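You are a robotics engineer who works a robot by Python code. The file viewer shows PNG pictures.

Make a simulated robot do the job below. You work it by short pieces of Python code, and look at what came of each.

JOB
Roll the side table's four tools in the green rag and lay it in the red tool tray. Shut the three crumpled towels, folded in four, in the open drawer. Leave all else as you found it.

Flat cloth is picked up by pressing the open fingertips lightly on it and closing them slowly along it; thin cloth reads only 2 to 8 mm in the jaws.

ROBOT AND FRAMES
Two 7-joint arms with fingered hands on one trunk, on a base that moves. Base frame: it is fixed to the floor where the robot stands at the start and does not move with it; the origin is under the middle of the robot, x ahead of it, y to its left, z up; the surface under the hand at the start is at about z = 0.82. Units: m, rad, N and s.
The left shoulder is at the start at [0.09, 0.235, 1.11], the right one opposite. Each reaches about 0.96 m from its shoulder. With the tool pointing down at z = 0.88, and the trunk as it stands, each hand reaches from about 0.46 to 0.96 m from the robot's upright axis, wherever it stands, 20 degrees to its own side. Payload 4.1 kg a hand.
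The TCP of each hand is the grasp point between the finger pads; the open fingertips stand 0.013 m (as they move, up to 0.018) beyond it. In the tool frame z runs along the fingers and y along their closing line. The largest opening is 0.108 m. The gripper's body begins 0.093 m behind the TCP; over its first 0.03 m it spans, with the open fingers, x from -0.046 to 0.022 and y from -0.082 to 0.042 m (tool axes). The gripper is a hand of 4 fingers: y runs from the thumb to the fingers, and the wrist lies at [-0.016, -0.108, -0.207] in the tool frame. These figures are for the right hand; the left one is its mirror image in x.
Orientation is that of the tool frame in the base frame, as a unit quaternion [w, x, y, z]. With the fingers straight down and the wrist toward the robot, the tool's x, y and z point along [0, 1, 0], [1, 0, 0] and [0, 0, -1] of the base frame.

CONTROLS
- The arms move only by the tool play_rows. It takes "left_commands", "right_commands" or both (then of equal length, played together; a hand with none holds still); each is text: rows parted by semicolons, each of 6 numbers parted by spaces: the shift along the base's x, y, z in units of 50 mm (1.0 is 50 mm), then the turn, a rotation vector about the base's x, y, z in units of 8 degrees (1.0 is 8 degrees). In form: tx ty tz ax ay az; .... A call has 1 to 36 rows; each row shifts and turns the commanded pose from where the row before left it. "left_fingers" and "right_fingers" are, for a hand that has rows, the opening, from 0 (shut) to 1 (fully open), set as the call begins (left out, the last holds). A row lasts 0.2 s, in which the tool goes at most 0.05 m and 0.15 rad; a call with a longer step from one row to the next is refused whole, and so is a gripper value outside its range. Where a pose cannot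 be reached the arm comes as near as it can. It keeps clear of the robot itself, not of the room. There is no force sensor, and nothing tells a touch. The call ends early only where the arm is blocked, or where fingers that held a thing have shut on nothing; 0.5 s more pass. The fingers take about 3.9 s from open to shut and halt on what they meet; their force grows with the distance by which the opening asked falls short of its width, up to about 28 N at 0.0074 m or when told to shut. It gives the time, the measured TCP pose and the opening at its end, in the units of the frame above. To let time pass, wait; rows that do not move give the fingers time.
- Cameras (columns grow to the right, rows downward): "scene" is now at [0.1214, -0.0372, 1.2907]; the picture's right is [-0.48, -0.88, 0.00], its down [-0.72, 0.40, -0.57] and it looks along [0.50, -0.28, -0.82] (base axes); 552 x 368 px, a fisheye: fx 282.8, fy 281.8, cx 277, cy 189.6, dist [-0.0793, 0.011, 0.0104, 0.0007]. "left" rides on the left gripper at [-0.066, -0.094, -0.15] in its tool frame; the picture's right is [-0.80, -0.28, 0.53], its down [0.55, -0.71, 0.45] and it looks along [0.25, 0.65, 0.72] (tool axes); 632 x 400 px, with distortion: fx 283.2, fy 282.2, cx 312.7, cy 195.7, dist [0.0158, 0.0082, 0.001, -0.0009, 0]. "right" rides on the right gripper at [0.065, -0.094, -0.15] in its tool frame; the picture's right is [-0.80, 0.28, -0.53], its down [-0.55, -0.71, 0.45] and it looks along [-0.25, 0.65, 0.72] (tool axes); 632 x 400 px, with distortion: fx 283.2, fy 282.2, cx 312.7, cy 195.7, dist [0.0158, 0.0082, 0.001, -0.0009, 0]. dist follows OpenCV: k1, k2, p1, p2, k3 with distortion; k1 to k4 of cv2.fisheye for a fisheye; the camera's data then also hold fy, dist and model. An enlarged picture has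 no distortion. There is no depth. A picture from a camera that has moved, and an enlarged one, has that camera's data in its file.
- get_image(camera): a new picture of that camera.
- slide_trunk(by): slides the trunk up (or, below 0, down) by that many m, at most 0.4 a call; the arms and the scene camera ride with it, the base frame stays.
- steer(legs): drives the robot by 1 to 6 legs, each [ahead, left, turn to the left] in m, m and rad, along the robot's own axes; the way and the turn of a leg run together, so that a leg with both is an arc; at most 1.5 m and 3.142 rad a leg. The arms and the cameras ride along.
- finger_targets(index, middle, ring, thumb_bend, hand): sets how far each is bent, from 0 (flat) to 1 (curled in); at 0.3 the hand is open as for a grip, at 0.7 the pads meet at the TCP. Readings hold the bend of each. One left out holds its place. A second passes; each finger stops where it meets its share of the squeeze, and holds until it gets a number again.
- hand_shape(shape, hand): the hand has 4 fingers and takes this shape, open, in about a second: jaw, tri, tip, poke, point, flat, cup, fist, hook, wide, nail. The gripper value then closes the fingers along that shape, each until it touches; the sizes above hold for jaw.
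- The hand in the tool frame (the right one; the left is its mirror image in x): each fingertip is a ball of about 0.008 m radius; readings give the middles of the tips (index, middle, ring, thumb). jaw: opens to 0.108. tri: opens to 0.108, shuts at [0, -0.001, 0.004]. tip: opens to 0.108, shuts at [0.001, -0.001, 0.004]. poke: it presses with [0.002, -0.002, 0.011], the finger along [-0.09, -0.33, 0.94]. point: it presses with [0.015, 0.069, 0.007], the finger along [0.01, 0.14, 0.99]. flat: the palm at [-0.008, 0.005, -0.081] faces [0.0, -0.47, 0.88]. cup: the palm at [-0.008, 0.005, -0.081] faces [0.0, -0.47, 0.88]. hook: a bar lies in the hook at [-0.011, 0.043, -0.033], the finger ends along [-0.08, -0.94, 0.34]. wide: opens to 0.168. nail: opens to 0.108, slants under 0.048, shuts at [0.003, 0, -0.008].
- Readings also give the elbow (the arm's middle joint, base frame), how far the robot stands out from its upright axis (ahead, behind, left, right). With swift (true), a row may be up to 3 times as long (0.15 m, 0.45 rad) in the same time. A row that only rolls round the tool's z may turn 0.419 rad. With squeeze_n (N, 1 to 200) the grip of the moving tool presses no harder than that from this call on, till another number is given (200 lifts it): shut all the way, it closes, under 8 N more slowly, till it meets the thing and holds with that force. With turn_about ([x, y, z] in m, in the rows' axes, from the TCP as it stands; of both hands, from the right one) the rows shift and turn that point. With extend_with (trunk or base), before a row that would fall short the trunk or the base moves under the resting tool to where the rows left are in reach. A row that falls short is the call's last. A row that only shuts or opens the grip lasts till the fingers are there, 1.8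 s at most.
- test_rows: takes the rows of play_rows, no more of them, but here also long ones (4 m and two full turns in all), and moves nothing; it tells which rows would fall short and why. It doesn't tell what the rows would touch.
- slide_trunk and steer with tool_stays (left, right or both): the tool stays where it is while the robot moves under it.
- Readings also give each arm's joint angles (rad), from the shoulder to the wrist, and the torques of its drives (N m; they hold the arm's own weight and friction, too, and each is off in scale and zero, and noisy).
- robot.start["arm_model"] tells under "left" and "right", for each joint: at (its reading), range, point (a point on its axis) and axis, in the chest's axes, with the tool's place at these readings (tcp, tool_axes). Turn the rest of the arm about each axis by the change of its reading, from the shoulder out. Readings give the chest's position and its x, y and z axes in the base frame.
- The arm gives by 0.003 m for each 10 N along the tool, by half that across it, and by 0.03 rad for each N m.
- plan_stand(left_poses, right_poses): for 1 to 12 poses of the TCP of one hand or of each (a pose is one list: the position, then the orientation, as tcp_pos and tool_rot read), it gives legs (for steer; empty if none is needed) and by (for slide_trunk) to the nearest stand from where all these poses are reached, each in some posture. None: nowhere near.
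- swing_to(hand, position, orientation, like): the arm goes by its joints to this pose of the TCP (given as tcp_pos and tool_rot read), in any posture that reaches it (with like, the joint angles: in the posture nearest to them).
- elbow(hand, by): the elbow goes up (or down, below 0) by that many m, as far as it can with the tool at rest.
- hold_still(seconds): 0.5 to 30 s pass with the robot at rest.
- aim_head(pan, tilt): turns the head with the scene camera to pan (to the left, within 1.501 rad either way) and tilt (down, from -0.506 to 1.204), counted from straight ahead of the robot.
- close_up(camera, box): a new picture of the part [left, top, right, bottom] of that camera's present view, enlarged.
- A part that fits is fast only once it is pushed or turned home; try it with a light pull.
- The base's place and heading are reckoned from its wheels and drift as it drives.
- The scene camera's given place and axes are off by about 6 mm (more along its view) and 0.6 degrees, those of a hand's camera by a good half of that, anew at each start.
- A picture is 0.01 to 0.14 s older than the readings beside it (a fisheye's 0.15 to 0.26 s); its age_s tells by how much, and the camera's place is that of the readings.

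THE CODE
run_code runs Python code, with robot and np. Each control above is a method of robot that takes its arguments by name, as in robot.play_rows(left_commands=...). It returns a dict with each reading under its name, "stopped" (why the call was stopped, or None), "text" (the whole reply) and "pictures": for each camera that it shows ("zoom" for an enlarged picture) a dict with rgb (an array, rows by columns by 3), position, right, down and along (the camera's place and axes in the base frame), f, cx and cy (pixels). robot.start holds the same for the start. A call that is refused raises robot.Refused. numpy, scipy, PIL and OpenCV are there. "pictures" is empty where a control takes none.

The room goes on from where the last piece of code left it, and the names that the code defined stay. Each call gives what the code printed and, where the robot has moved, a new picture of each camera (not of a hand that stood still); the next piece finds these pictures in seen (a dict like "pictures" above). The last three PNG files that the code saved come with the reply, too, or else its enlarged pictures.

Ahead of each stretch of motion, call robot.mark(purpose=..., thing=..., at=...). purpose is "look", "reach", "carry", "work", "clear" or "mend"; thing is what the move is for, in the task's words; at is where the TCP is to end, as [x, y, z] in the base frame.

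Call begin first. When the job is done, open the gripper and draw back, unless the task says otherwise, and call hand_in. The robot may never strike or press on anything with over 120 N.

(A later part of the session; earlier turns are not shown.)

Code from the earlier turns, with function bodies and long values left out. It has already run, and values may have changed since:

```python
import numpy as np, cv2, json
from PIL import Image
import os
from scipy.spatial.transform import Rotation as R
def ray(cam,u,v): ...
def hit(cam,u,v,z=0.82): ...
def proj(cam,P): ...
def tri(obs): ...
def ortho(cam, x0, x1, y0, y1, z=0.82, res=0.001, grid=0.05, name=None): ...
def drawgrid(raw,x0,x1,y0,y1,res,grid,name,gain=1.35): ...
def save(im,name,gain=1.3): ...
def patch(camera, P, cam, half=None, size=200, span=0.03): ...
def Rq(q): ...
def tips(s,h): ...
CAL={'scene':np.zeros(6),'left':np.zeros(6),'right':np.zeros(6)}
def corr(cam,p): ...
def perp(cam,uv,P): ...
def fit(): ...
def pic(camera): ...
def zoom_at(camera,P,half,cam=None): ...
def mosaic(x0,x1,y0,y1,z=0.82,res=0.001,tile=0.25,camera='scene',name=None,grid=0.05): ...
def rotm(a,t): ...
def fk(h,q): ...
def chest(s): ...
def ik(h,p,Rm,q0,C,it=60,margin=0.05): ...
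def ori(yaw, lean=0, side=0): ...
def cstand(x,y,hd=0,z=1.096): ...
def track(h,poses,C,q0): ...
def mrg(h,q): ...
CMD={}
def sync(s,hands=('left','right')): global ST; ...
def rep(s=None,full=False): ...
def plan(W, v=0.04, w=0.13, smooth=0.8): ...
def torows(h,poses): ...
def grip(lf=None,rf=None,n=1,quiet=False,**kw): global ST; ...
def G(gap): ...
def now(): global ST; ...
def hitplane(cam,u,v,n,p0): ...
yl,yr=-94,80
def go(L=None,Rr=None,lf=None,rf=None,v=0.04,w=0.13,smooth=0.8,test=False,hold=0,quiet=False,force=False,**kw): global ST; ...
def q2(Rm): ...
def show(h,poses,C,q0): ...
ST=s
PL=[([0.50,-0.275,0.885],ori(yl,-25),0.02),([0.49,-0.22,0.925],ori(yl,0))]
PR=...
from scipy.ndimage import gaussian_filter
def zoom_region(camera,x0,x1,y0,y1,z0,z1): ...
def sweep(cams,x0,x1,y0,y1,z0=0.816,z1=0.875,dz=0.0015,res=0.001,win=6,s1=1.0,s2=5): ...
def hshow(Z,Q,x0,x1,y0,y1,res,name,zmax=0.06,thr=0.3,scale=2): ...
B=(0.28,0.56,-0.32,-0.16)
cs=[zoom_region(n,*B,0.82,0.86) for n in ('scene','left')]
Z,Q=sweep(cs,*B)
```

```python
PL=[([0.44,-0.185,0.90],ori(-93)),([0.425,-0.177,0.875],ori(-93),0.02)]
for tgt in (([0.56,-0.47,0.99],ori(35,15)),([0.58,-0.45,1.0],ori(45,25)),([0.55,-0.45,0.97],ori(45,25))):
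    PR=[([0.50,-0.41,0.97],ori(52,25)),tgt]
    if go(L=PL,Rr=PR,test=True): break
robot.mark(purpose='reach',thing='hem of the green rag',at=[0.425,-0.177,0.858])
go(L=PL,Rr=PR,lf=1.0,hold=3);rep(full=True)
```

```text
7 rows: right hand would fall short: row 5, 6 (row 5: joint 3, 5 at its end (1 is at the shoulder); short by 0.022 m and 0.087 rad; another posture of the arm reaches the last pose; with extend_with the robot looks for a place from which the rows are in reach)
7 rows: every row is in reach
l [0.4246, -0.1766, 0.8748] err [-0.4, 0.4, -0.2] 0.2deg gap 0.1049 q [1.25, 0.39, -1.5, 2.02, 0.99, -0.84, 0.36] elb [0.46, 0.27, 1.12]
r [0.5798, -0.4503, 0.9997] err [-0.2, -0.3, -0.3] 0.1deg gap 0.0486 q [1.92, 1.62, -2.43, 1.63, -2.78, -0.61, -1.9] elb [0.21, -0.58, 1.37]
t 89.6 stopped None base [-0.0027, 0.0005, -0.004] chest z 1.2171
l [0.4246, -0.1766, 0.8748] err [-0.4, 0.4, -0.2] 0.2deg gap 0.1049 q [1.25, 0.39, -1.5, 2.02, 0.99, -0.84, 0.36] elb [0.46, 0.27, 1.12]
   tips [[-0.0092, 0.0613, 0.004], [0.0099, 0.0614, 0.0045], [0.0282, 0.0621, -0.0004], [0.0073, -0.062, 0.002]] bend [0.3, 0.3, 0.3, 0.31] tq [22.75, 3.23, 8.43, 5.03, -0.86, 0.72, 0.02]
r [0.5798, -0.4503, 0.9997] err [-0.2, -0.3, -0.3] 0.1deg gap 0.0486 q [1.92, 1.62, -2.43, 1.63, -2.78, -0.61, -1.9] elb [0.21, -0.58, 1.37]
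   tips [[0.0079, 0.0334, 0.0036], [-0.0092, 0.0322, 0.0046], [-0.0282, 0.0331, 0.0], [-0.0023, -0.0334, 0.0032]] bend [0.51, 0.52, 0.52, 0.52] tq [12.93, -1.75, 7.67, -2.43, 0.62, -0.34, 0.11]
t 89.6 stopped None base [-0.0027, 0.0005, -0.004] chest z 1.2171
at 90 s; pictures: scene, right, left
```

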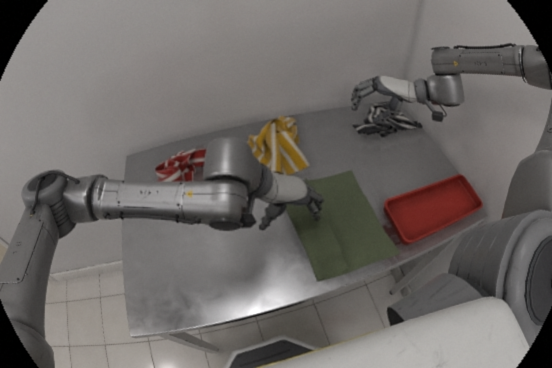

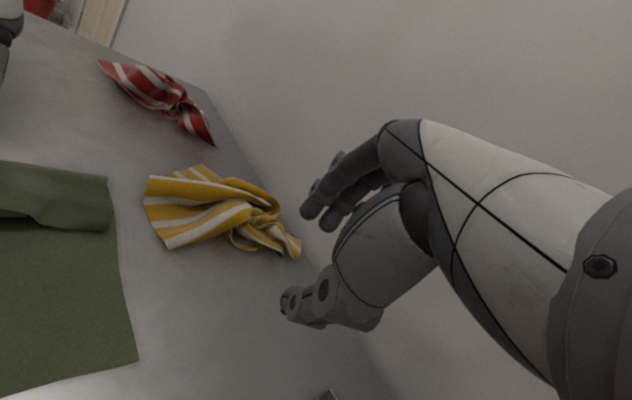

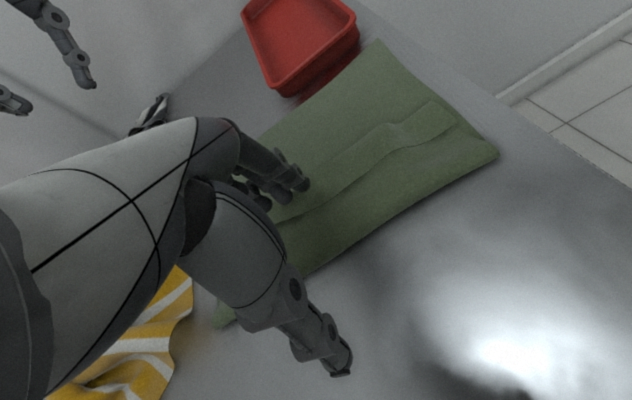

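```python
robot.mark(purpose='work',thing='tuck the hem of the green rag over the tools',at=[0.424,-0.236,0.837])
o=ori(-93)
go(L=[([0.425,-0.177,0.858],o,0.012),([0.425,-0.199,0.8585],o),([0.425,-0.213,0.855],o),([0.424,-0.223,0.844],o),([0.424,-0.230,0.838],o),([0.424,-0.236,0.837],o)],v=0.008,smooth=0.4)
save([zoom_at('left',[0.40,-0.26,0.84],150),zoom_at('scene',[0.42,-0.26,0.84],60),zoom_at('right',[0.48,-0.27,0.84],90)],'b.png',1.6)
```

```text
l [0.4238, -0.236, 0.8369] err [-0.2, 0.0, -0.1] 0.3deg gap 0.1049 q [1.24, 0.22, -1.54, 1.82, 0.96, -0.8, 0.35] elb [0.45, 0.21, 1.09]
r [0.5795, -0.4504, 0.9995] err [-0.5, -0.4, -0.5] 0.1deg gap 0.0486 q [1.93, 1.62, -2.44, 1.64, -2.79, -0.61, -1.89] elb [0.2, -0.58, 1.37]
t 92.1 stopped None base [-0.0027, 0.0005, -0.004] chest z 1.2153
at 92 s; pictures: scene, left, b.png
```

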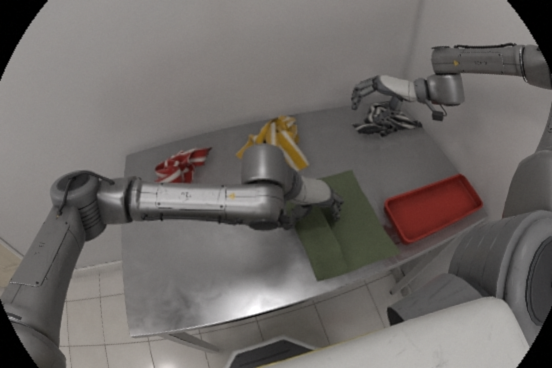

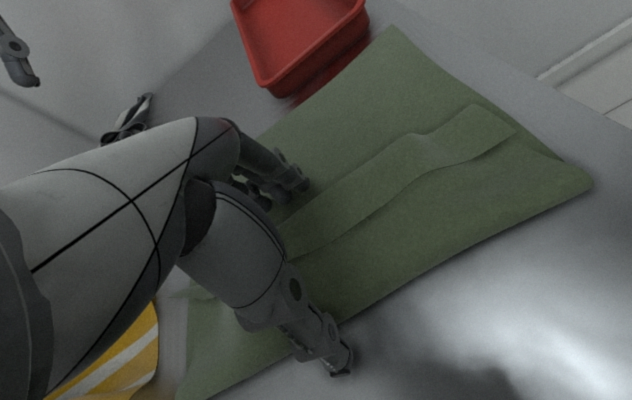

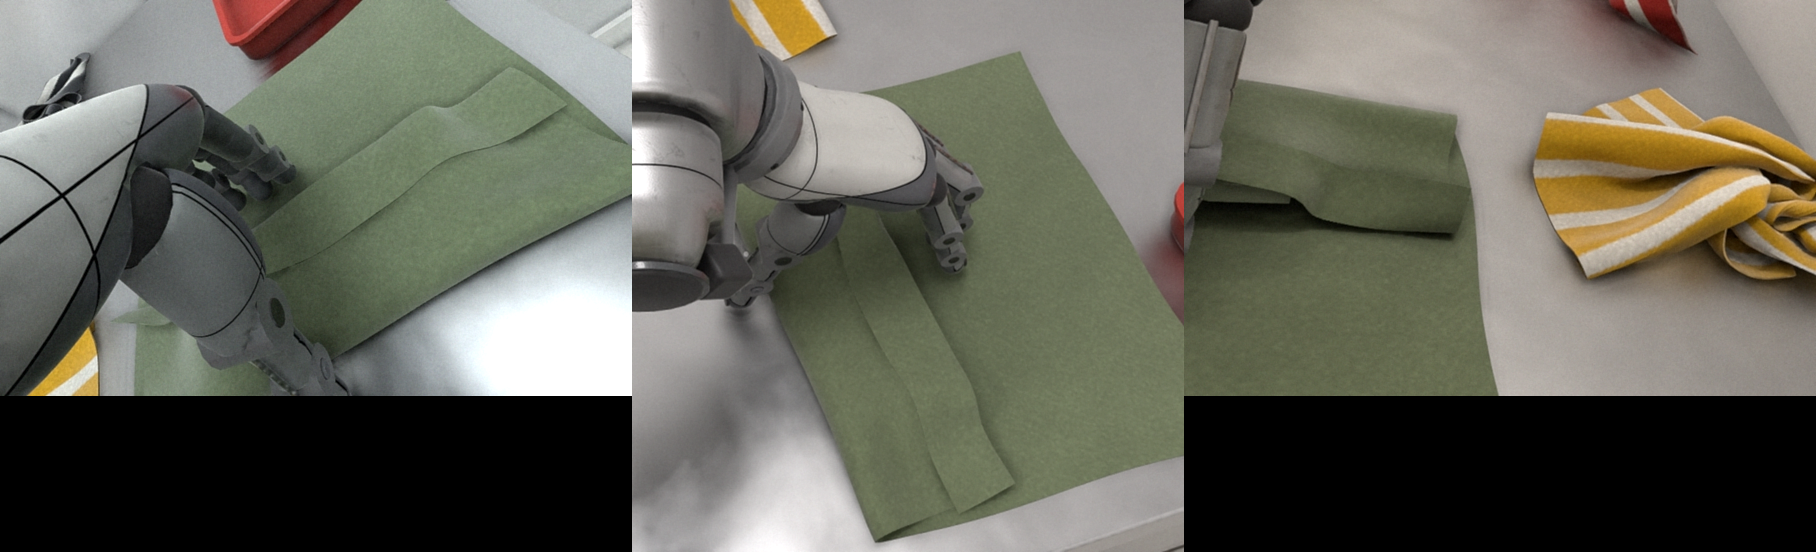

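```python
robot.mark(purpose='mend',thing='hem of the green rag',at=[0.425,-0.178,0.853])
go(L=[([0.424,-0.232,0.868],o,0.02),([0.425,-0.178,0.868],o,0.025),([0.425,-0.178,0.853],o,0.008)],smooth=0.5);rep(full=True)
save([zoom_at('left',[0.40,-0.24,0.84],80),zoom_at('scene',[0.42,-0.24,0.84],46)],'b.png',1.6)
```

```text
l [0.4241, -0.178, 0.8531] err [-0.9, 0.0, 0.1] 0.2deg gap 0.1049 q [1.22, 0.38, -1.52, 1.99, 0.96, -0.82, 0.35] elb [0.45, 0.27, 1.1]
r [0.5799, -0.4503, 0.9993] err [-0.1, -0.3, -0.7] 0.1deg gap 0.0486 q [1.92, 1.62, -2.44, 1.63, -2.79, -0.61, -1.89] elb [0.2, -0.57, 1.37]
t 94.1 stopped None base [-0.0027, 0.0005, -0.004] chest z 1.2153
l [0.4241, -0.178, 0.8531] err [-0.9, 0.0, 0.1] 0.2deg gap 0.1049 q [1.22, 0.38, -1.52, 1.99, 0.96, -0.82, 0.35] elb [0.45, 0.27, 1.1]
   tips [[-0.0092, 0.0613, 0.004], [0.0099, 0.0614, 0.0045], [0.0282, 0.0621, -0.0004], [0.0073, -0.062, 0.002]] bend [0.3, 0.3, 0.3, 0.31] tq [22.55, 2.86, 8.24, 5.3, -0.82, 0.79, -0.03]
r [0.5799, -0.4503, 0.9993] err [-0.1, -0.3, -0.7] 0.1deg gap 0.0486 q [1.92, 1.62, -2.44, 1.63, -2.79, -0.61, -1.89] elb [0.2, -0.57, 1.37]
   tips [[0.0079, 0.0334, 0.0036], [-0.0092, 0.0322, 0.0046], [-0.0282, 0.0331, 0.0], [-0.0023, -0.0334, 0.0032]] bend [0.51, 0.52, 0.52, 0.52] tq [13.27, -1.78, 7.56, -2.85, 0.59, -0.45, 0.06]
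t 94.1 stopped None base [-0.0027, 0.0005, -0.004] chest z 1.2153
at 94 s; pictures: scene, left, b.png
```

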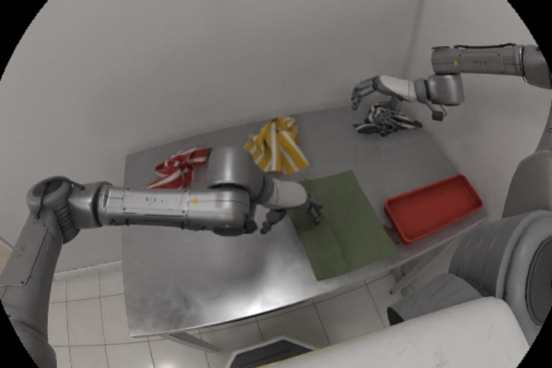

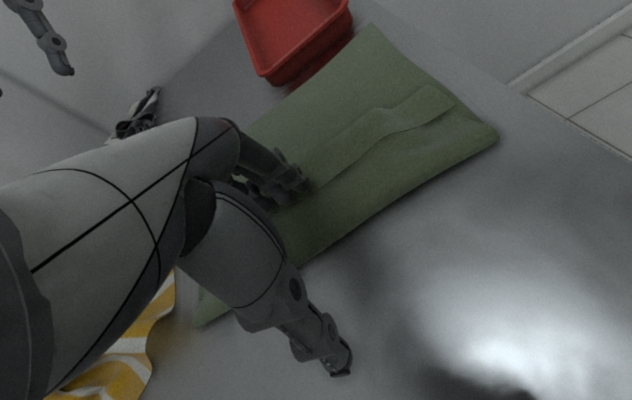

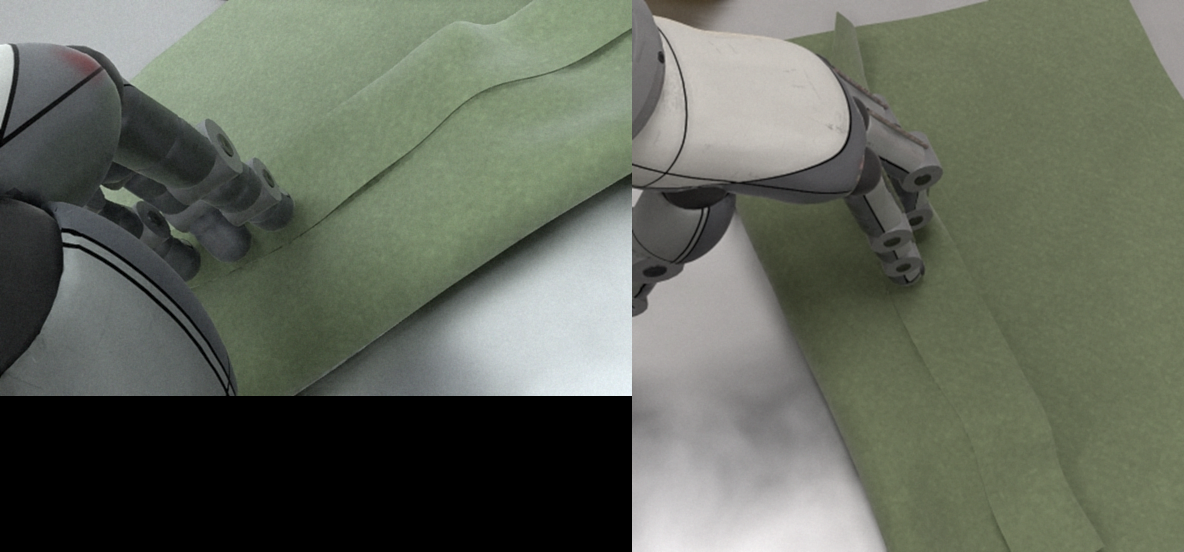

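```python
robot.mark(purpose='work',thing='tuck the hem of the green rag over the tools',at=[0.424,-0.234,0.837])
go(L=[([0.425,-0.179,0.8505],o),([0.425,-0.192,0.852],o),([0.425,-0.206,0.852],o),([0.425,-0.215,0.848],o)],v=0.007,smooth=0.4);rep(full=True)
save([zoom_at('left',[0.40,-0.26,0.84],110),zoom_at('scene',[0.42,-0.26,0.84],55)],'b.png',1.6)
```

```text
l [0.4242, -0.2149, 0.848] err [-0.8, 0.1, 0.0] 0.2deg gap 0.1049 q [1.23, 0.28, -1.52, 1.89, 0.96, -0.82, 0.35] elb [0.45, 0.24, 1.1]
r [0.5799, -0.4504, 0.9993] err [-0.1, -0.4, -0.7] 0.1deg gap 0.0486 q [1.93, 1.62, -2.44, 1.63, -2.79, -0.61, -1.89] elb [0.2, -0.57, 1.37]
t 95.9 stopped None base [-0.0027, 0.0005, -0.004] chest z 1.2153
l [0.4242, -0.2149, 0.848] err [-0.8, 0.1, 0.0] 0.2deg gap 0.1049 q [1.23, 0.28, -1.52, 1.89, 0.96, -0.82, 0.35] elb [0.45, 0.24, 1.1]
   tips [[-0.0092, 0.0613, 0.004], [0.0099, 0.0614, 0.0045], [0.0282, 0.0621, -0.0004], [0.0073, -0.062, 0.002]] bend [0.3, 0.3, 0.3, 0.31] tq [21.65, 1.66, 8.35, 5.35, -0.95, 0.65, 0.07]
r [0.5799, -0.4504, 0.9993] err [-0.1, -0.4, -0.7] 0.1deg gap 0.0486 q [1.93, 1.62, -2.44, 1.63, -2.79, -0.61, -1.89] elb [0.2, -0.57, 1.37]
   tips [[0.0079, 0.0334, 0.0036], [-0.0092, 0.0322, 0.0046], [-0.0282, 0.0331, 0.0], [-0.0023, -0.0334, 0.0032]] bend [0.51, 0.52, 0.52, 0.52] tq [13.88, -2.56, 7.47, -2.74, 0.54, -0.43, 0.11]
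t 95.9 stopped None base [-0.0027, 0.0005, -0.004] chest z 1.2153
at 96 s; pictures: scene, left, b.png
```

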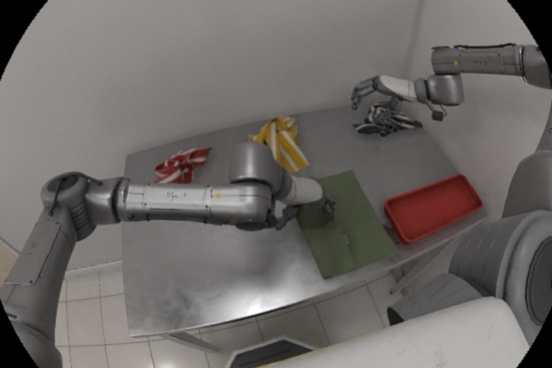

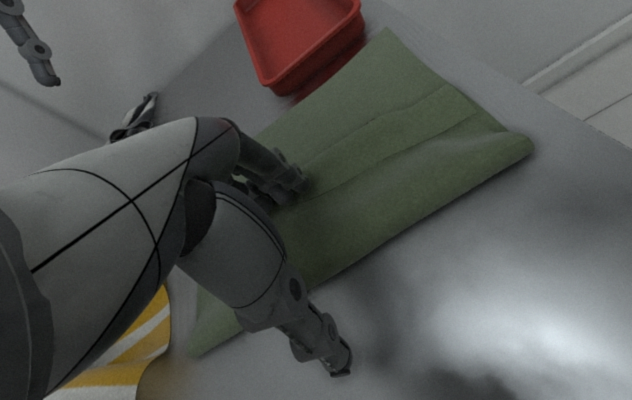

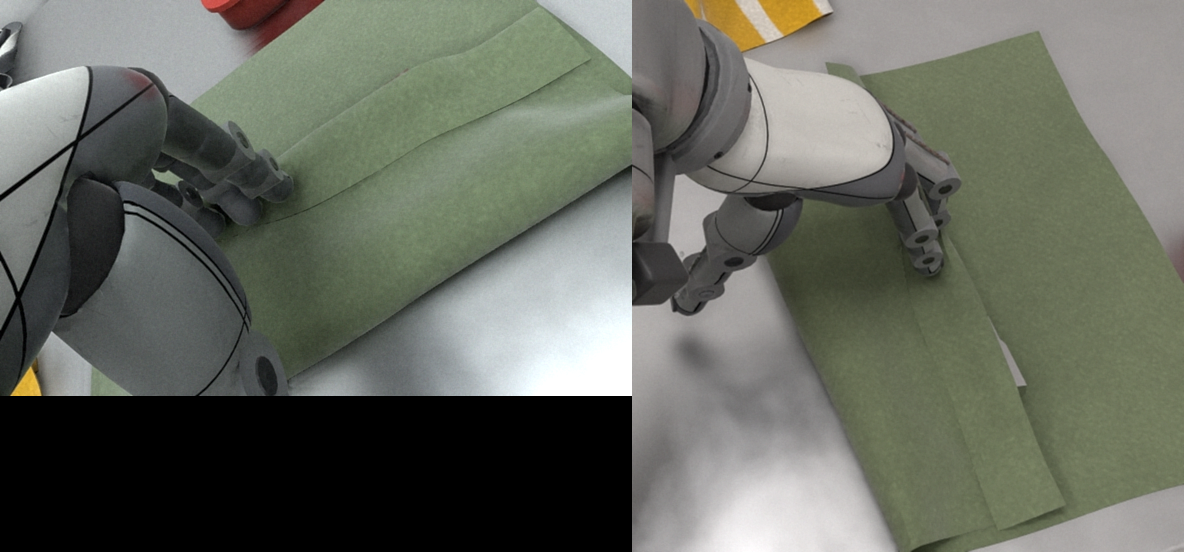

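```python
m=mosaic(0.24,0.60,-0.46,-0.12,z=0.835,res=0.0006,name='a.png',grid=0.02)
B=(0.28,0.42,-0.34,-0.17)
cs=[zoom_region(n,*B,0.82,0.86) for n in ('scene','left')]
Z,Q=sweep(cs,*B);hshow(Z,Q,*B,0.001,'c.png',zmax=0.05,scale=3)
save([zoom_at('right',[0.48,-0.28,0.84],90)],'b.png',1.8)
```

```text
at 96 s; pictures: a.png, c.png, b.png
```

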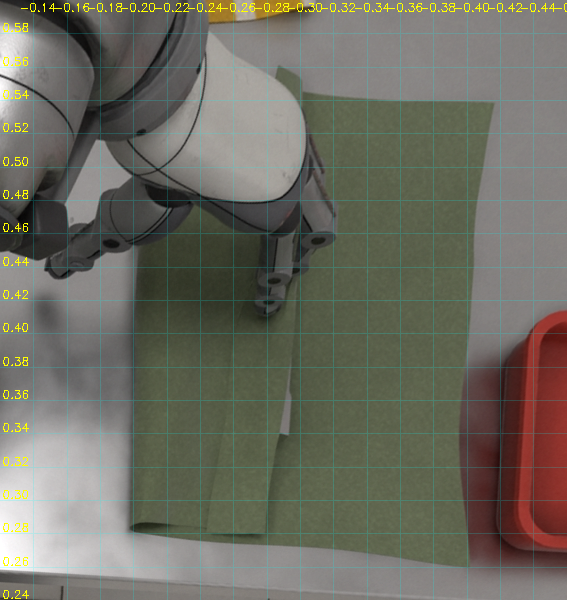

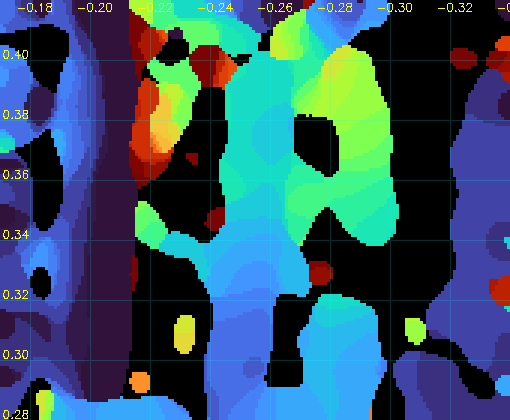

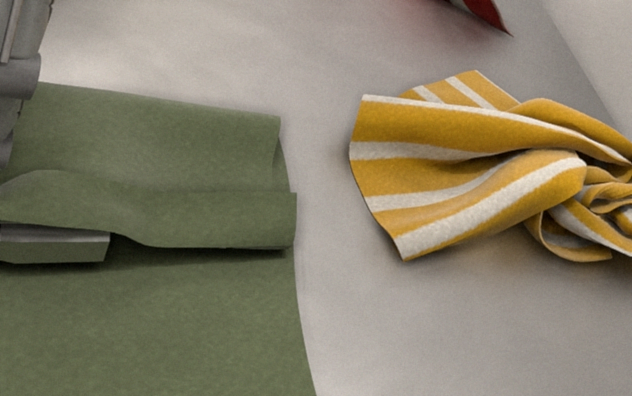

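```python
def oriw(yaw,wx=0,wy=0):
    # upright hand with heading yaw, then turned about the base x (wx>0: wrist goes right) and y (wy>0: wrist goes ahead)
    return R.from_euler('y',wy,degrees=True).as_matrix()@R.from_euler('x',wx,degrees=True).as_matrix()@ori(yaw)
LP=[([0.325,-0.37,0.833],oriw(-12,0)),([0.34,-0.25,0.95],oriw(-12,-10)),([0.35,-0.09,0.85],oriw(-12,-35)),([0.42,-0.2,0.84],ori(-94,30)),([0.335,-0.57,0.86],ori(-3,-30))]
RP=[([0.495,-0.38,0.833],oriw(5,0)),([0.485,-0.26,0.95],oriw(5,-10)),([0.49,-0.10,0.85],oriw(5,-35)),([0.42,-0.2,0.84],ori(86,-20)),([0.335,-0.57,0.86],ori(-3,30))]
QL=np.array(ST['left_joint angles']);QR=np.array(ST['right_joint angles']);QR2=np.array([1.0,1.0,-1.0,2.0,0.9,-1.4,1.2]);QR3=np.array([1.075,1.241,-0.527,1.909,-1.93,1.585,-2.353])
for bx,by,bz in ((-0.14,-0.12,1.216),(-0.18,-0.15,1.216),(-0.2,-0.2,1.216),(-0.14,-0.2,1.216),(-0.2,-0.1,1.216)):
    C=cstand(bx,by,0,bz);print(bx,by,bz)
    for h,PP,q0 in (('left',LP,QL),('right',RP,QR),('right',RP,QR2),('right',RP,QR3)):
        o_=track(h,PP,C,q0);print('  ',h,['%.2f'%mrg(h,q) if e<0.002 else 'X%.0f'%(e*1000) for q,e,P in o_],np.round(o_[0][0],1),'elb y %.2f'%min(P[3][1] for q,e,P in o_))
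```

```text
-0.14 -0.12 1.216
   left ['0.30', '0.22', '0.27', '0.76', 'X223'] [ 1.  -0.1 -1.4  1.6  0.3 -1.7  1.6] elb y -0.13
   right ['0.55', '0.69', '0.56', 'X73', '0.12'] [ 1.4  1.1 -1.8  1.7 -2.3  0.7 -1.8] elb y -0.68
   right ['0.55', '0.40', '0.20', '0.60', '0.43'] [ 0.7  1.  -1.1  2.   0.5 -1.1  1.2] elb y -0.71
   right ['0.51', '0.47', '0.30', 'X72', '0.12'] [ 0.7  1.  -0.9  1.7 -2.4  1.  -2.4] elb y -0.68
-0.18 -0.15 1.216
   left ['0.39', '0.32', '0.34', '0.60', 'X194'] [ 1.  -0.  -1.4  1.6  0.3 -1.6  1.5] elb y -0.17
   right ['0.65', '0.80', '0.45', 'X91', '0.09'] [ 1.4  1.  -1.8  1.6 -2.2  0.6 -1.9] elb y -0.70
   right ['0.67', '0.44', '0.31', '0.78', '0.42'] [ 0.8  0.9 -1.1  1.8  0.5 -1.1  1.1] elb y -0.73
   right ['0.51', '0.50', '0.37', 'X91', '0.09'] [ 0.8  0.9 -0.9  1.6 -2.4  1.  -2.4] elb y -0.70
-0.2 -0.2 1.216
   left ['0.41', '0.32', '0.38', '0.49', 'X96'] [ 0.9  0.1 -1.4  1.7  0.3 -1.6  1.5] elb y -0.20
   right ['0.68', '0.82', '0.28', 'X101', '0.07'] [ 1.5  0.9 -1.8  1.5 -2.2  0.7 -1.9] elb y -0.70
   right ['0.75', '0.44', '0.34', '0.93', '0.38'] [ 0.9  0.8 -1.2  1.8  0.5 -1.1  1.2] elb y -0.78
   right ['0.47', '0.49', '0.31', 'X101', '0.07'] [ 0.9  0.8 -0.9  1.5 -2.4  1.1 -2.3] elb y -0.70
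-0.14 -0.2 1.216
   left ['0.28', '0.17', '0.24', '0.68', 'X67'] [ 0.9  0.1 -1.4  1.9  0.2 -1.7  1.5] elb y -0.22
   right ['0.51', '0.73', '0.36', 'X73', '0.08'] [ 1.3  1.  -1.6  1.7 -2.4  0.9 -1.8] elb y -0.69
   right ['0.55', '0.32', '0.25', '0.70', '0.29'] [ 0.8  0.9 -1.2  2.   0.4 -1.2  1.3] elb y -0.80
   right ['0.41', '0.41', '0.36', 'X73', '0.08'] [ 0.8  0.9 -0.9  1.7 -2.5  1.2 -2.2] elb y -0.69
-0.2 -0.1 1.216
   left ['0.27', '0.36', '0.43', '0.59', 'X248'] [ 1.  -0.1 -1.4  1.4  0.3 -1.5  1.5] elb y -0.13
   right ['0.42', '0.56', '0.53', 'X99', '0.15'] [ 1.6  0.9 -2.1  1.5 -2.1  0.4 -1.9] elb y -0.68
   right ['0.75', '0.53', '0.33', '0.82', '0.52'] [ 0.8  1.  -1.1  1.8  0.6 -1.   1. ] elb y -0.67
   right ['0.46', '0.53', '0.35', 'X99', '0.11'] [ 0.8  1.  -0.9  1.5 -2.3  0.9 -2.5] elb y -0.69
at 96 s; pictures: none, as the robot has not moved
```

```python
sc=pic('scene');zc=zoom_at('scene',[0.84,-0.84,0.9],60);zl=zoom_at('left',[0.5,-0.8,0.82],150)
save([zc,zl],'a.png',1.6)
RP=[([0.495,-0.38,0.833],oriw(0,0)),([0.485,-0.26,0.95],oriw(0,-10)),([0.49,-0.10,0.85],oriw(0,-35)),([0.42,-0.2,0.84],ori(86,-20)),([0.335,-0.57,0.86],ori(-3,30))]
LP=LP[:3]
for bx,by,bz in ((-0.14,-0.06,1.216),(-0.16,-0.08,1.216),(-0.12,-0.08,1.216),(-0.16,-0.04,1.216)):
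    C=cstand(bx,by,0,bz);print(bx,by,bz)
    for h,PP,q0 in (('left',LP,QL),('right',RP,QR2)):
        o_=track(h,PP,C,q0);print('  ',h,['%.2f'%mrg(h,q) if e<0.002 else 'X%.0f'%(e*1000) for q,e,P in o_],np.round(o_[0][0],1),'elb y',[round(P[3][1],2) for q,e,P in o_])
C=cstand(-0.15,-0.06,0,1.216)
for tp,tR in (([0.495,-0.38,0.93],ori(0)),([0.49,-0.38,0.95],ori(20,15)),([0.49,-0.40,0.98],ori(30,25))):
  for q0 in (QR2,[1.4,1.1,-1.7,1.9,0.3,-0.7,1.2]):
    qb,e,P=ik('right',tp,tR,q0,C);print(np.round(qb,2),round(e,4))
    print([np.round(C[0]+C[1]@fk('right',QR+(qb-QR)*f)[0],2).tolist() for f in np.linspace(0,1,9)])
```

```text
-0.14 -0.06 1.216
   left ['0.15', '0.24', '0.33'] [ 1.  -0.2 -1.4  1.4  0.3 -1.6  1.6] elb y [np.float64(0.01), np.float64(0.14), np.float64(0.38)]
   right ['0.57', '0.36', '0.14', '0.56', '0.54'] [ 0.6  1.1 -1.   1.9  0.5 -1.   1.2] elb y [np.float64(-0.61), np.float64(-0.54), np.float64(-0.32), np.float64(-0.51), np.float64(-0.63)]
-0.16 -0.08 1.216
   left ['0.21', '0.28', '0.35'] [ 1.  -0.2 -1.4  1.4  0.3 -1.6  1.5] elb y [np.float64(0.01), np.float64(0.14), np.float64(0.37)]
   right ['0.62', '0.43', '0.19', '0.64', '0.52'] [ 0.7  1.1 -1.1  1.9  0.5 -1.   1.2] elb y [np.float64(-0.61), np.float64(-0.54), np.float64(-0.32), np.float64(-0.51), np.float64(-0.66)]
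-0.12 -0.08 1.216
   left ['0.20', '0.18', '0.27'] [ 1.  -0.2 -1.4  1.5  0.3 -1.7  1.6] elb y [np.float64(0.01), np.float64(0.13), np.float64(0.38)]
   right ['0.49', '0.31', '0.10', '0.50', '0.50'] [ 0.6  1.1 -1.1  2.   0.5 -1.1  1.2] elb y [np.float64(-0.63), np.float64(-0.55), np.float64(-0.33), np.float64(-0.52), np.float64(-0.66)]
-0.16 -0.04 1.216
   left ['0.11', '0.30', '0.40'] [ 1.1 -0.3 -1.4  1.3  0.3 -1.5  1.5] elb y [np.float64(0.01), np.float64(0.14), np.float64(0.37)]
   right ['0.64', '0.42', '0.19', '0.62', '0.58'] [ 0.7  1.1 -1.   1.9  0.6 -1.   1.1] elb y [np.float64(-0.59), np.float64(-0.53), np.float64(-0.32), np.float64(-0.49), np.float64(-0.61)]
[ 0.77  1.21 -0.97  2.05  0.72 -1.13  1.13] 0.0
[[0.43, -0.51, 1.01], [0.45, -0.39, 1.08], [0.48, -0.32, 1.17], [0.52, -0.32, 1.25], [0.56, -0.37, 1.27], [0.6, -0.43, 1.22], [0.6, -0.45, 1.12], [0.56, -0.44, 1.01], [0.49, -0.38, 0.93]]
[ 1.29  1.34 -1.7   2.06  0.68 -0.83  1.46] 0.0
[[0.43, -0.51, 1.01], [0.45, -0.41, 1.07], [0.48, -0.36, 1.15], [0.52, -0.36, 1.21], [0.57, -0.4, 1.22], [0.59, -0.44, 1.17], [0.59, -0.45, 1.09], [0.55, -0.43, 1.0], [0.49, -0.38, 0.93]]
[ 0.59  1.33 -0.89  2.09  0.59 -0.66  0.92] 0.0
[[0.43, -0.51, 1.01], [0.45, -0.4, 1.06], [0.48, -0.34, 1.13], [0.52, -0.34, 1.19], [0.55, -0.37, 1.2], [0.58, -0.41, 1.16], [0.57, -0.43, 1.09], [0.54, -0.42, 1.01], [0.49, -0.38, 0.95]]
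[ 1.08  1.47 -1.59  2.04  0.22 -0.43  1.45] 0.0
[[0.43, -0.51, 1.01], [0.44, -0.43, 1.05], [0.47, -0.38, 1.1], [0.51, -0.38, 1.14], [0.54, -0.4, 1.15], [0.56, -0.43, 1.11], [0.55, -0.44, 1.05], [0.53, -0.42, 0.99], [0.49, -0.38, 0.95]]
[ 0.5   1.44 -0.84  2.05  0.65 -0.29  0.76] 0.0
[[0.43, -0.51, 1.01], [0.46, -0.42, 1.05], [0.49, -0.37, 1.11], [0.53, -0.37, 1.15], [0.56, -0.4, 1.16], [0.57, -0.43, 1.12], [0.56, -0.45, 1.06], [0.53, -0.43, 1.01], [0.49, -0.4, 0.98]]
[ 0.76  1.52 -1.22  1.92 -0.08 -0.08  1.54] 0.0
[[0.43, -0.51, 1.01], [0.45, -0.44, 1.04], [0.48, -0.4, 1.08], [0.51, -0.4, 1.11], [0.54, -0.42, 1.11], [0.55, -0.45, 1.08], [0.54, -0.45, 1.03], [0.52, -0.43, 0.99], [0.49, -0.4, 0.98]]
at 96 s; pictures: a.png
```

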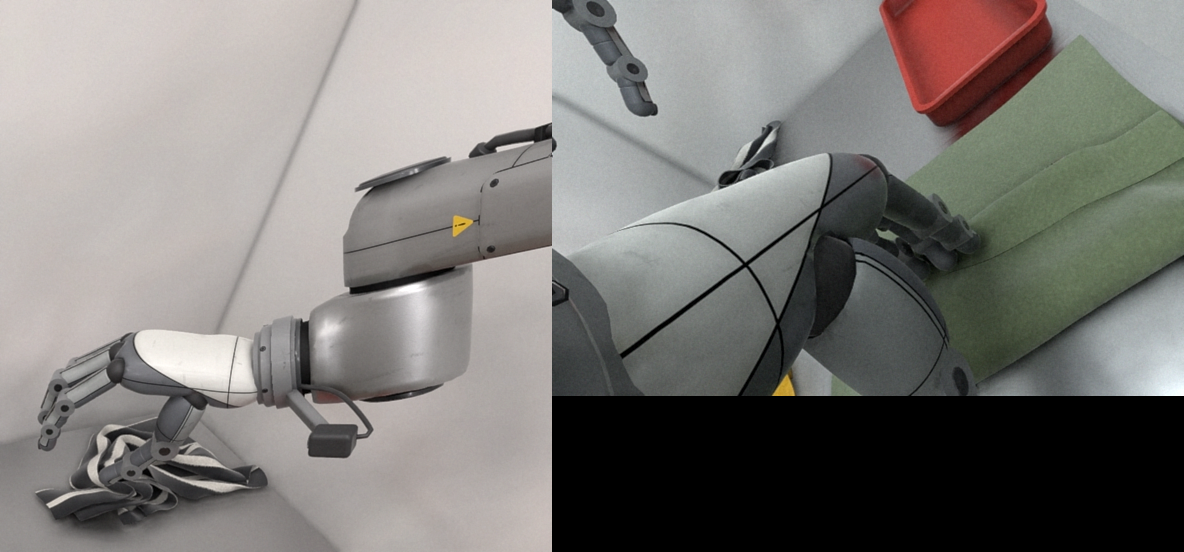

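```python
def vline(cam,a,b):
    o1,d1=ray(cam,*a);_,d2=ray(cam,*b);n=np.cross(d1,d2);n/=np.linalg.norm(n);return n,o1
n1,o1=vline(zc,(357,0),(222,312));n2,o2=vline(zl,(0,96),(160,182));print(n1,n2)
A=np.array([n1[:2],n2[:2]]);b=np.array([n1@o1-n1[2]*0.95,n2@o2-n2[2]*0.95]);print(np.linalg.solve(A,b))
for x in (0.84,0.86,0.88): print(x,(b[0]-n1[0]*x)/n1[1],(b[1]-n2[0]*x)/n2[1])
print(hit(zc,270,487,0.82),hit(zc,335,548,0.82),hit(zl,790-552,98,0.82),hit(zl,868-552,15,0.82))
```

```text
[0.75661141 0.65376467 0.01144226] [ 0.83830832  0.54483021 -0.01998004]
[ 0.81758188 -0.82026266]
0.84 -0.8462074761702558 -0.8547565171947942
0.86 -0.8693537687240355 -0.885529712096328
0.88 -0.8925000612778151 -0.9163029069978618
[ 0.63608814 -0.81840969  0.82      ] [ 0.51894788 -0.81121913  0.82      ] [ 0.61737718 -0.88711618  0.82      ] [ 0.41315227 -0.90683478  0.82      ]
at 96 s; pictures: none, as the robot has not moved
```

```python
def steer(legs,**kw):
    s=robot.steer(legs=legs,**kw);sync(s);rep();return s
robot.mark(purpose='reach',thing='free tail of the green rag',at=[0.325,-0.37,0.832])
go(L=[([0.425,-0.213,0.885],ori(-90),0.03),([0.48,-0.16,0.93],ori(-45))],lf=G(0.03),quiet=True)
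steer([[-0.16,-0.06,0]])
C=chest(ST);QR=np.array(ST['right_joint angles'])
tp,tR=[0.49,-0.385,0.93],ori(8,8)
qb,e,P=ik('right',tp,tR,[1.0,1.3,-1.3,2.05,0.6,-0.8,1.3],C);print(np.round(qb,2),round(e,4),np.round(P[3],2))
print([np.round(C[0]+C[1]@fk('right',QR+(qb-QR)*f)[0],2).tolist() for f in np.linspace(0,1,9)])
print([np.round(C[0]+C[1]@fk('right',QR+(qb-QR)*f)[2][3],2).tolist() for f in np.linspace(0,1,5)])
```

```text
l [0.3162, -0.2218, 0.9312] err [0.0, 0.0, 0.0] 0.0deg gap 0.03 q [1.17, 0.35, -1.35, 2.09, 0.6, -1.39, 1.18] elb [0.29, 0.2, 1.09]
r [0.4155, -0.5128, 1.0001] err [0.0, 0.0, 0.0] 0.0deg gap 0.0486 q [1.92, 1.62, -2.44, 1.63, -2.78, -0.61, -1.9] elb [0.04, -0.64, 1.37]
t 100.7 stopped None base [-0.1587, -0.0598, -0.005] chest z 1.2163
[ 0.95  1.34 -1.32  2.04  0.53 -0.78  1.27] 0.0 [ 0.11 -0.64  1.2 ]
[[0.41, -0.51, 1.0], [0.43, -0.41, 1.06], [0.46, -0.36, 1.13], [0.5, -0.36, 1.19], [0.54, -0.39, 1.2], [0.57, -0.43, 1.16], [0.57, -0.45, 1.08], [0.54, -0.43, 1.0], [0.49, -0.39, 0.93]]
[[0.04, -0.64, 1.37], [0.07, -0.64, 1.34], [0.1, -0.63, 1.3], [0.11, -0.63, 1.26], [0.11, -0.64, 1.2]]
at 101 s; pictures: scene, right, left
```

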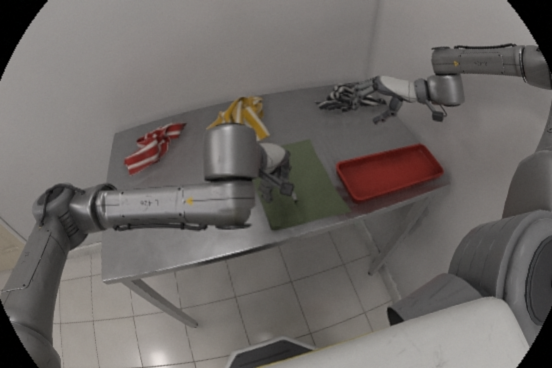

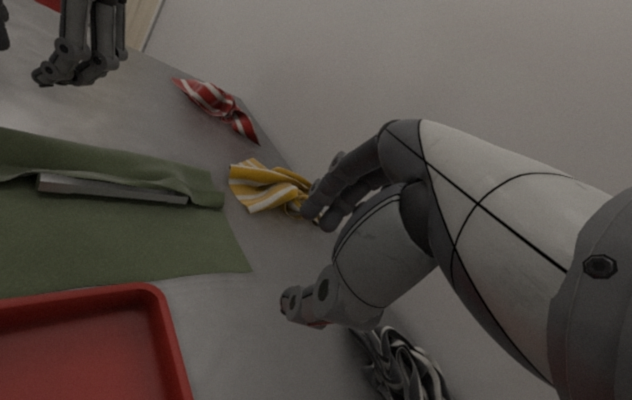

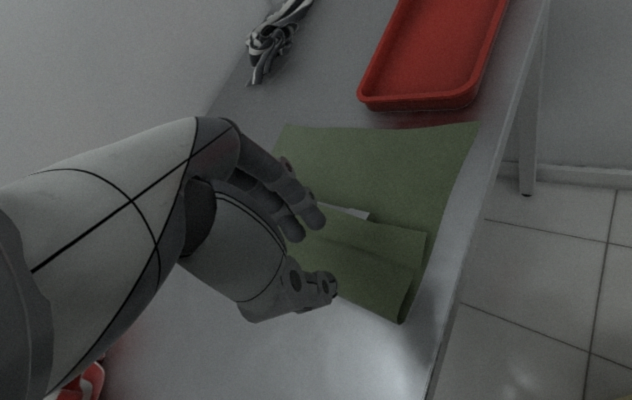

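```python
B=(0.24,0.58,-0.80,-0.18)
ims=[]
for n in ('scene','left','right'):
    m=mosaic(*B,z=0.865,res=0.001,camera=n,tile=0.35);drawgrid(m,*B,0.001,0.05,'tmp.png',gain=1.5);ims.append(np.array(Image.open('tmp.png')))
os.remove('tmp.png')
Image.fromarray(np.vstack(ims)).save('a.png')
B=(0.24,0.58,-0.46,-0.16);ims=[]
for n in ('scene','left','right'):
    m=mosaic(*B,z=0.8215,res=0.0008,camera=n,tile=0.35);drawgrid(m,*B,0.0008,0.04,'tmp.png',gain=1.5);ims.append(np.array(Image.open('tmp.png')))
os.remove('tmp.png')
Image.fromarray(np.hstack(ims)).save('b.png')
```

```text
at 101 s; pictures: a.png, b.png
```

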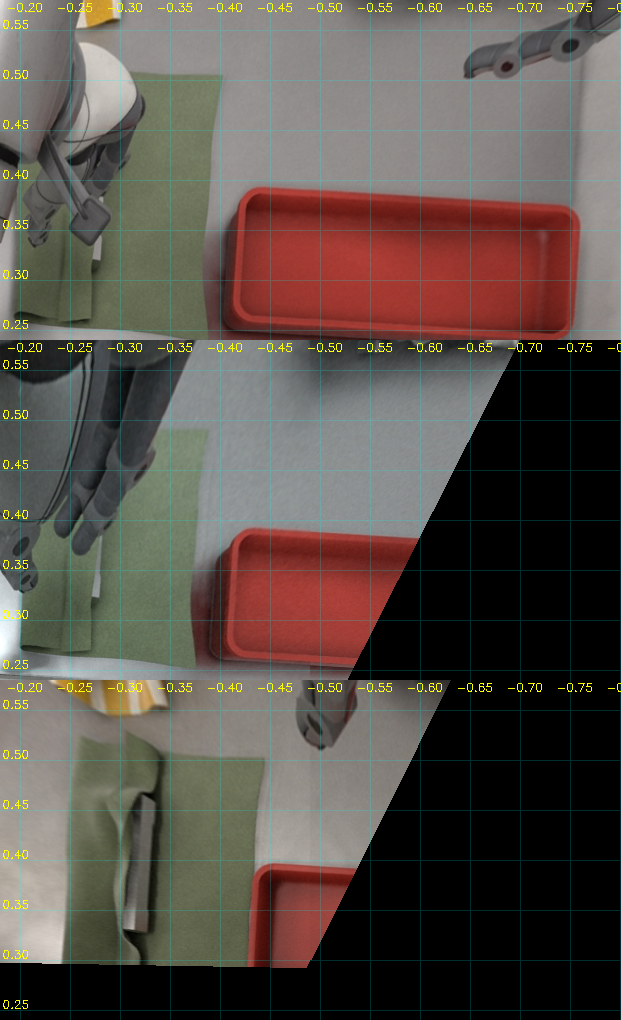

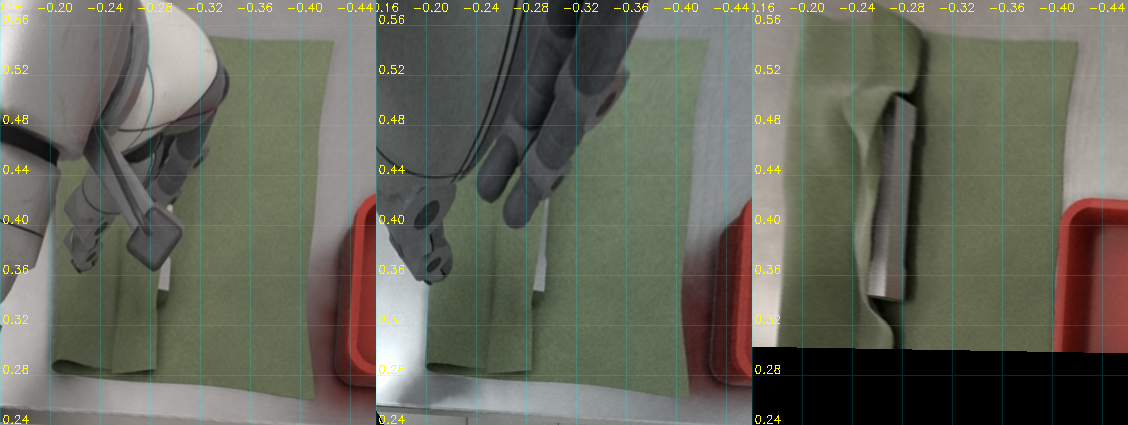

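```python
def swing(h,tp,tR,like):
    global ST
    s=robot.swing_to(hand=h,position=[float(x) for x in tp],orientation=q2(tR),like=[float(x) for x in like]);ST=s;CMD[h]=(np.array(tp,float),tR);rep();return s
robot.mark(purpose='reach',thing='free tail of the green rag',at=[0.497,-0.396,0.832])
swing('right',tp,tR,qb)
yl,yr=-7,0
PL=[([0.315,-0.378,0.89],ori(yl)),([0.315,-0.384,0.85],ori(yl),0.02)]
PR=[([0.497,-0.394,0.89],ori(yr)),([0.497,-0.396,0.85],ori(yr),0.02)]
XL=[([0.315,-0.384,0.832],ori(yl)),([0.331,-0.385,0.832],ori(yl)),([0.337,-0.30,0.905],oriw(yl,-5)),([0.341,-0.24,0.965],oriw(yl,-15)),([0.35,-0.10,0.86],oriw(yl,-35))]
XR=[([0.497,-0.396,0.832],ori(yr)),([0.481,-0.395,0.832],ori(yr)),([0.487,-0.31,0.905],oriw(yr,-5)),([0.491,-0.25,0.965],oriw(yr,-15)),([0.50,-0.11,0.86],oriw(yr,-35))]
go(L=PL+XL,Rr=PR+XR,test=True,smooth=0)
```

```text
l [0.3174, -0.221, 0.9303] err [1.2, 0.8, -0.9] 0.1deg gap 0.03 q [1.16, 0.34, -1.35, 2.09, 0.59, -1.39, 1.18] elb [0.28, 0.2, 1.09]
r [0.4898, -0.3851, 0.9297] err [-0.2, -0.1, -0.3] 0.4deg gap 0.0486 q [0.9, 1.34, -1.26, 2.06, 0.53, -0.79, 1.25] elb [0.1, -0.64, 1.2]
t 104.8 stopped None base [-0.1585, -0.0597, -0.005] chest z 1.2192
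18 rows: every row is in reach
at 105 s; pictures: scene, right
```

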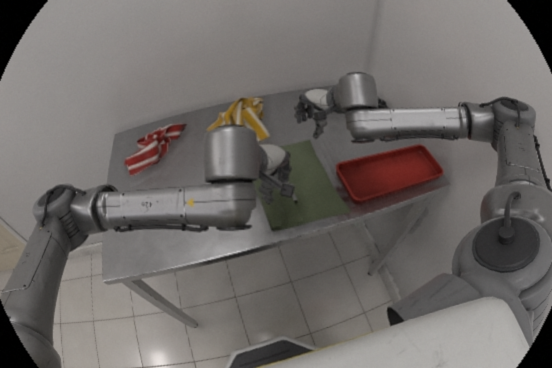

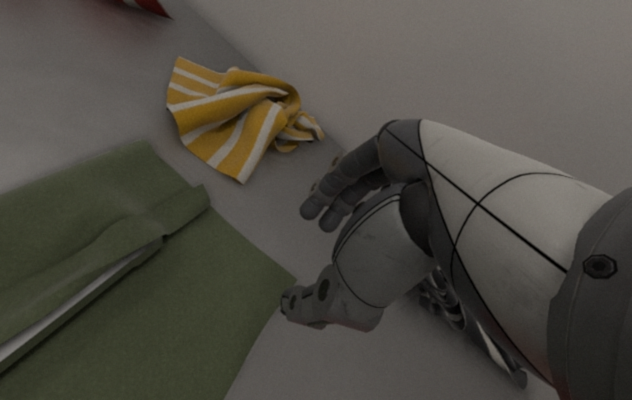

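```python
go(L=PL+[([0.315,-0.384,0.8318],ori(yl),0.01)],Rr=PR+[([0.497,-0.396,0.8318],ori(yr),0.01)],lf=G(0.028),rf=G(0.028),quiet=True);rep(full=True)
save([zoom_at('left',[0.32,-0.39,0.825],110),zoom_at('right',[0.49,-0.39,0.825],110)],'a.png',1.5)
```

```text
l [0.3164, -0.3836, 0.8333] err [1.4, 0.4, 1.5] 0.3deg gap 0.0281 q [1.45, -0.22, -1.7, 1.38, 0.74, -1.42, 1.98] elb [0.24, -0.02, 1.13]
   tips [[-0.0085, 0.0217, 0.004], [0.0104, 0.0224, 0.0042], [0.0274, 0.0216, 0.0], [0.0008, -0.0215, 0.0032]] bend [0.6, 0.6, 0.6, 0.59] tq [17.94, 2.09, 5.72, 2.49, -0.46, -0.06, -0.09]
r [0.4977, -0.3954, 0.8335] err [0.7, 0.6, 1.7] 0.2deg gap 0.0293 q [0.86, 1.18, -1.32, 1.87, 0.55, -0.86, 1.3] elb [0.13, -0.61, 1.14]
   tips [[0.0085, 0.0213, 0.0036], [-0.0094, 0.0215, 0.0043], [-0.0266, 0.0214, -0.0005], [-0.001, -0.0228, 0.0029]] bend [0.6, 0.6, 0.6, 0.59] tq [14.84, 11.61, 7.6, 1.45, -0.88, 0.26, 0.06]
t 107.5 stopped None base [-0.1585, -0.0597, -0.005] chest z 1.2156
at 107 s; pictures: scene, right, left, a.png
```

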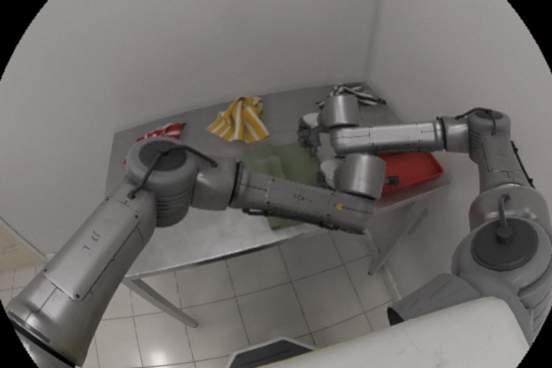

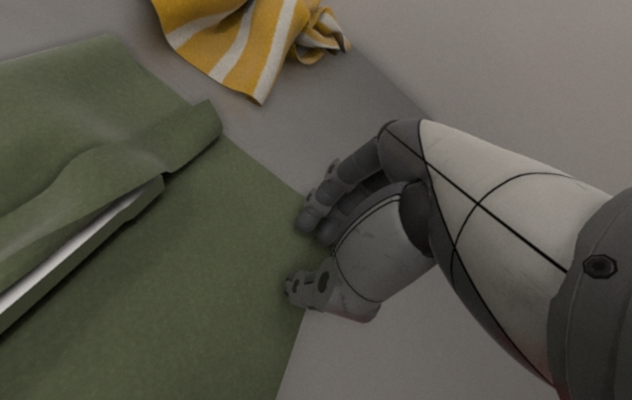

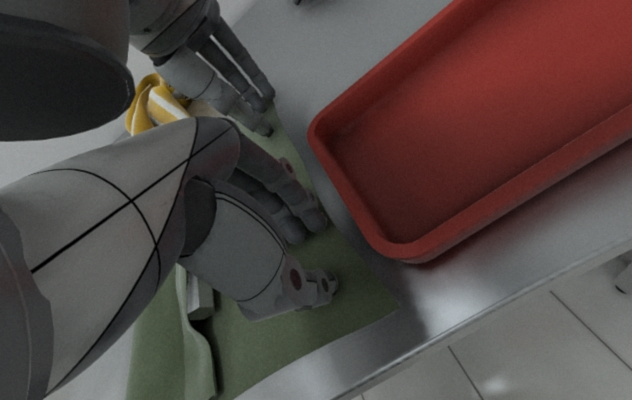

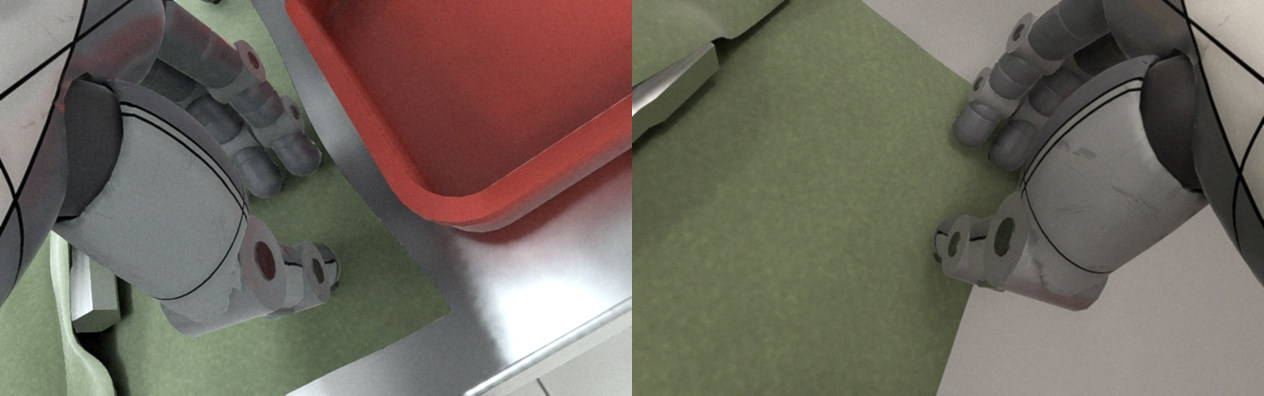

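```python
robot.mark(purpose='work',thing='wind the green rag round the tools',at=[0.35,-0.10,0.86])
go(L=[([0.328,-0.385,0.8318],ori(yl),0.0027)],Rr=[([0.483,-0.395,0.8318],ori(yr),0.0027)],lf=0,rf=0,smooth=0,hold=2,squeeze_n=15,quiet=True)
go(L=[([0.329,-0.37,0.862],oriw(yl,0)),([0.332,-0.305,0.908],oriw(yl,-5))],Rr=[([0.485,-0.38,0.862],oriw(yr,0)),([0.490,-0.313,0.908],oriw(yr,-5))],v=0.02);rep(full=True)
save([zoom_at('left',[0.35,-0.31,0.86],150),zoom_at('right',[0.47,-0.29,0.86],150)],'a.png',1.6)
```

```text
l [0.3335, -0.305, 0.9079] err [1.5, 0.0, -0.1] 0.4deg gap 0.0 q [1.52, 0.09, -1.64, 1.81, 0.72, -1.46, 2.1] elb [0.3, 0.07, 1.18]
r [0.4903, -0.3128, 0.9079] err [0.3, 0.2, -0.1] 0.4deg gap 0.0 q [1.12, 1.13, -1.44, 2.05, 0.62, -1.16, 1.42] elb [0.18, -0.58, 1.19]
t 112.0 stopped None base [-0.1585, -0.0597, -0.005] chest z 1.2165
l [0.3335, -0.305, 0.9079] err [1.5, 0.0, -0.1] 0.4deg gap 0.0 q [1.52, 0.09, -1.64, 1.81, 0.72, -1.46, 2.1] elb [0.3, 0.07, 1.18]
   tips [[-0.0112, 0.0013, 0.004], [0.0099, 0.0025, 0.0048], [0.0258, 0.0006, -0.0002], [-0.0006, -0.0081, 0.0035]] bend [0.69, 0.71, 0.72, 0.7] tq [21.51, 4.03, 7.91, 3.44, -1.23, -0.08, -0.02]
r [0.4903, -0.3128, 0.9079] err [0.3, 0.2, -0.1] 0.4deg gap 0.0 q [1.12, 1.13, -1.44, 2.05, 0.62, -1.16, 1.42] elb [0.18, -0.58, 1.19]
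   tips [[0.0104, 0.0039, 0.0054], [-0.0102, 0.0039, 0.005], [-0.0267, 0.0002, 0.0011], [0.0017, -0.0056, 0.0037]] bend [0.68, 0.71, 0.71, 0.7] tq [18.82, 10.25, 9.95, 1.1, -1.71, 0.04, 0.17]
t 112.0 stopped None base [-0.1585, -0.0597, -0.005] chest z 1.2165
at 112 s; pictures: scene, right, left, a.png
```

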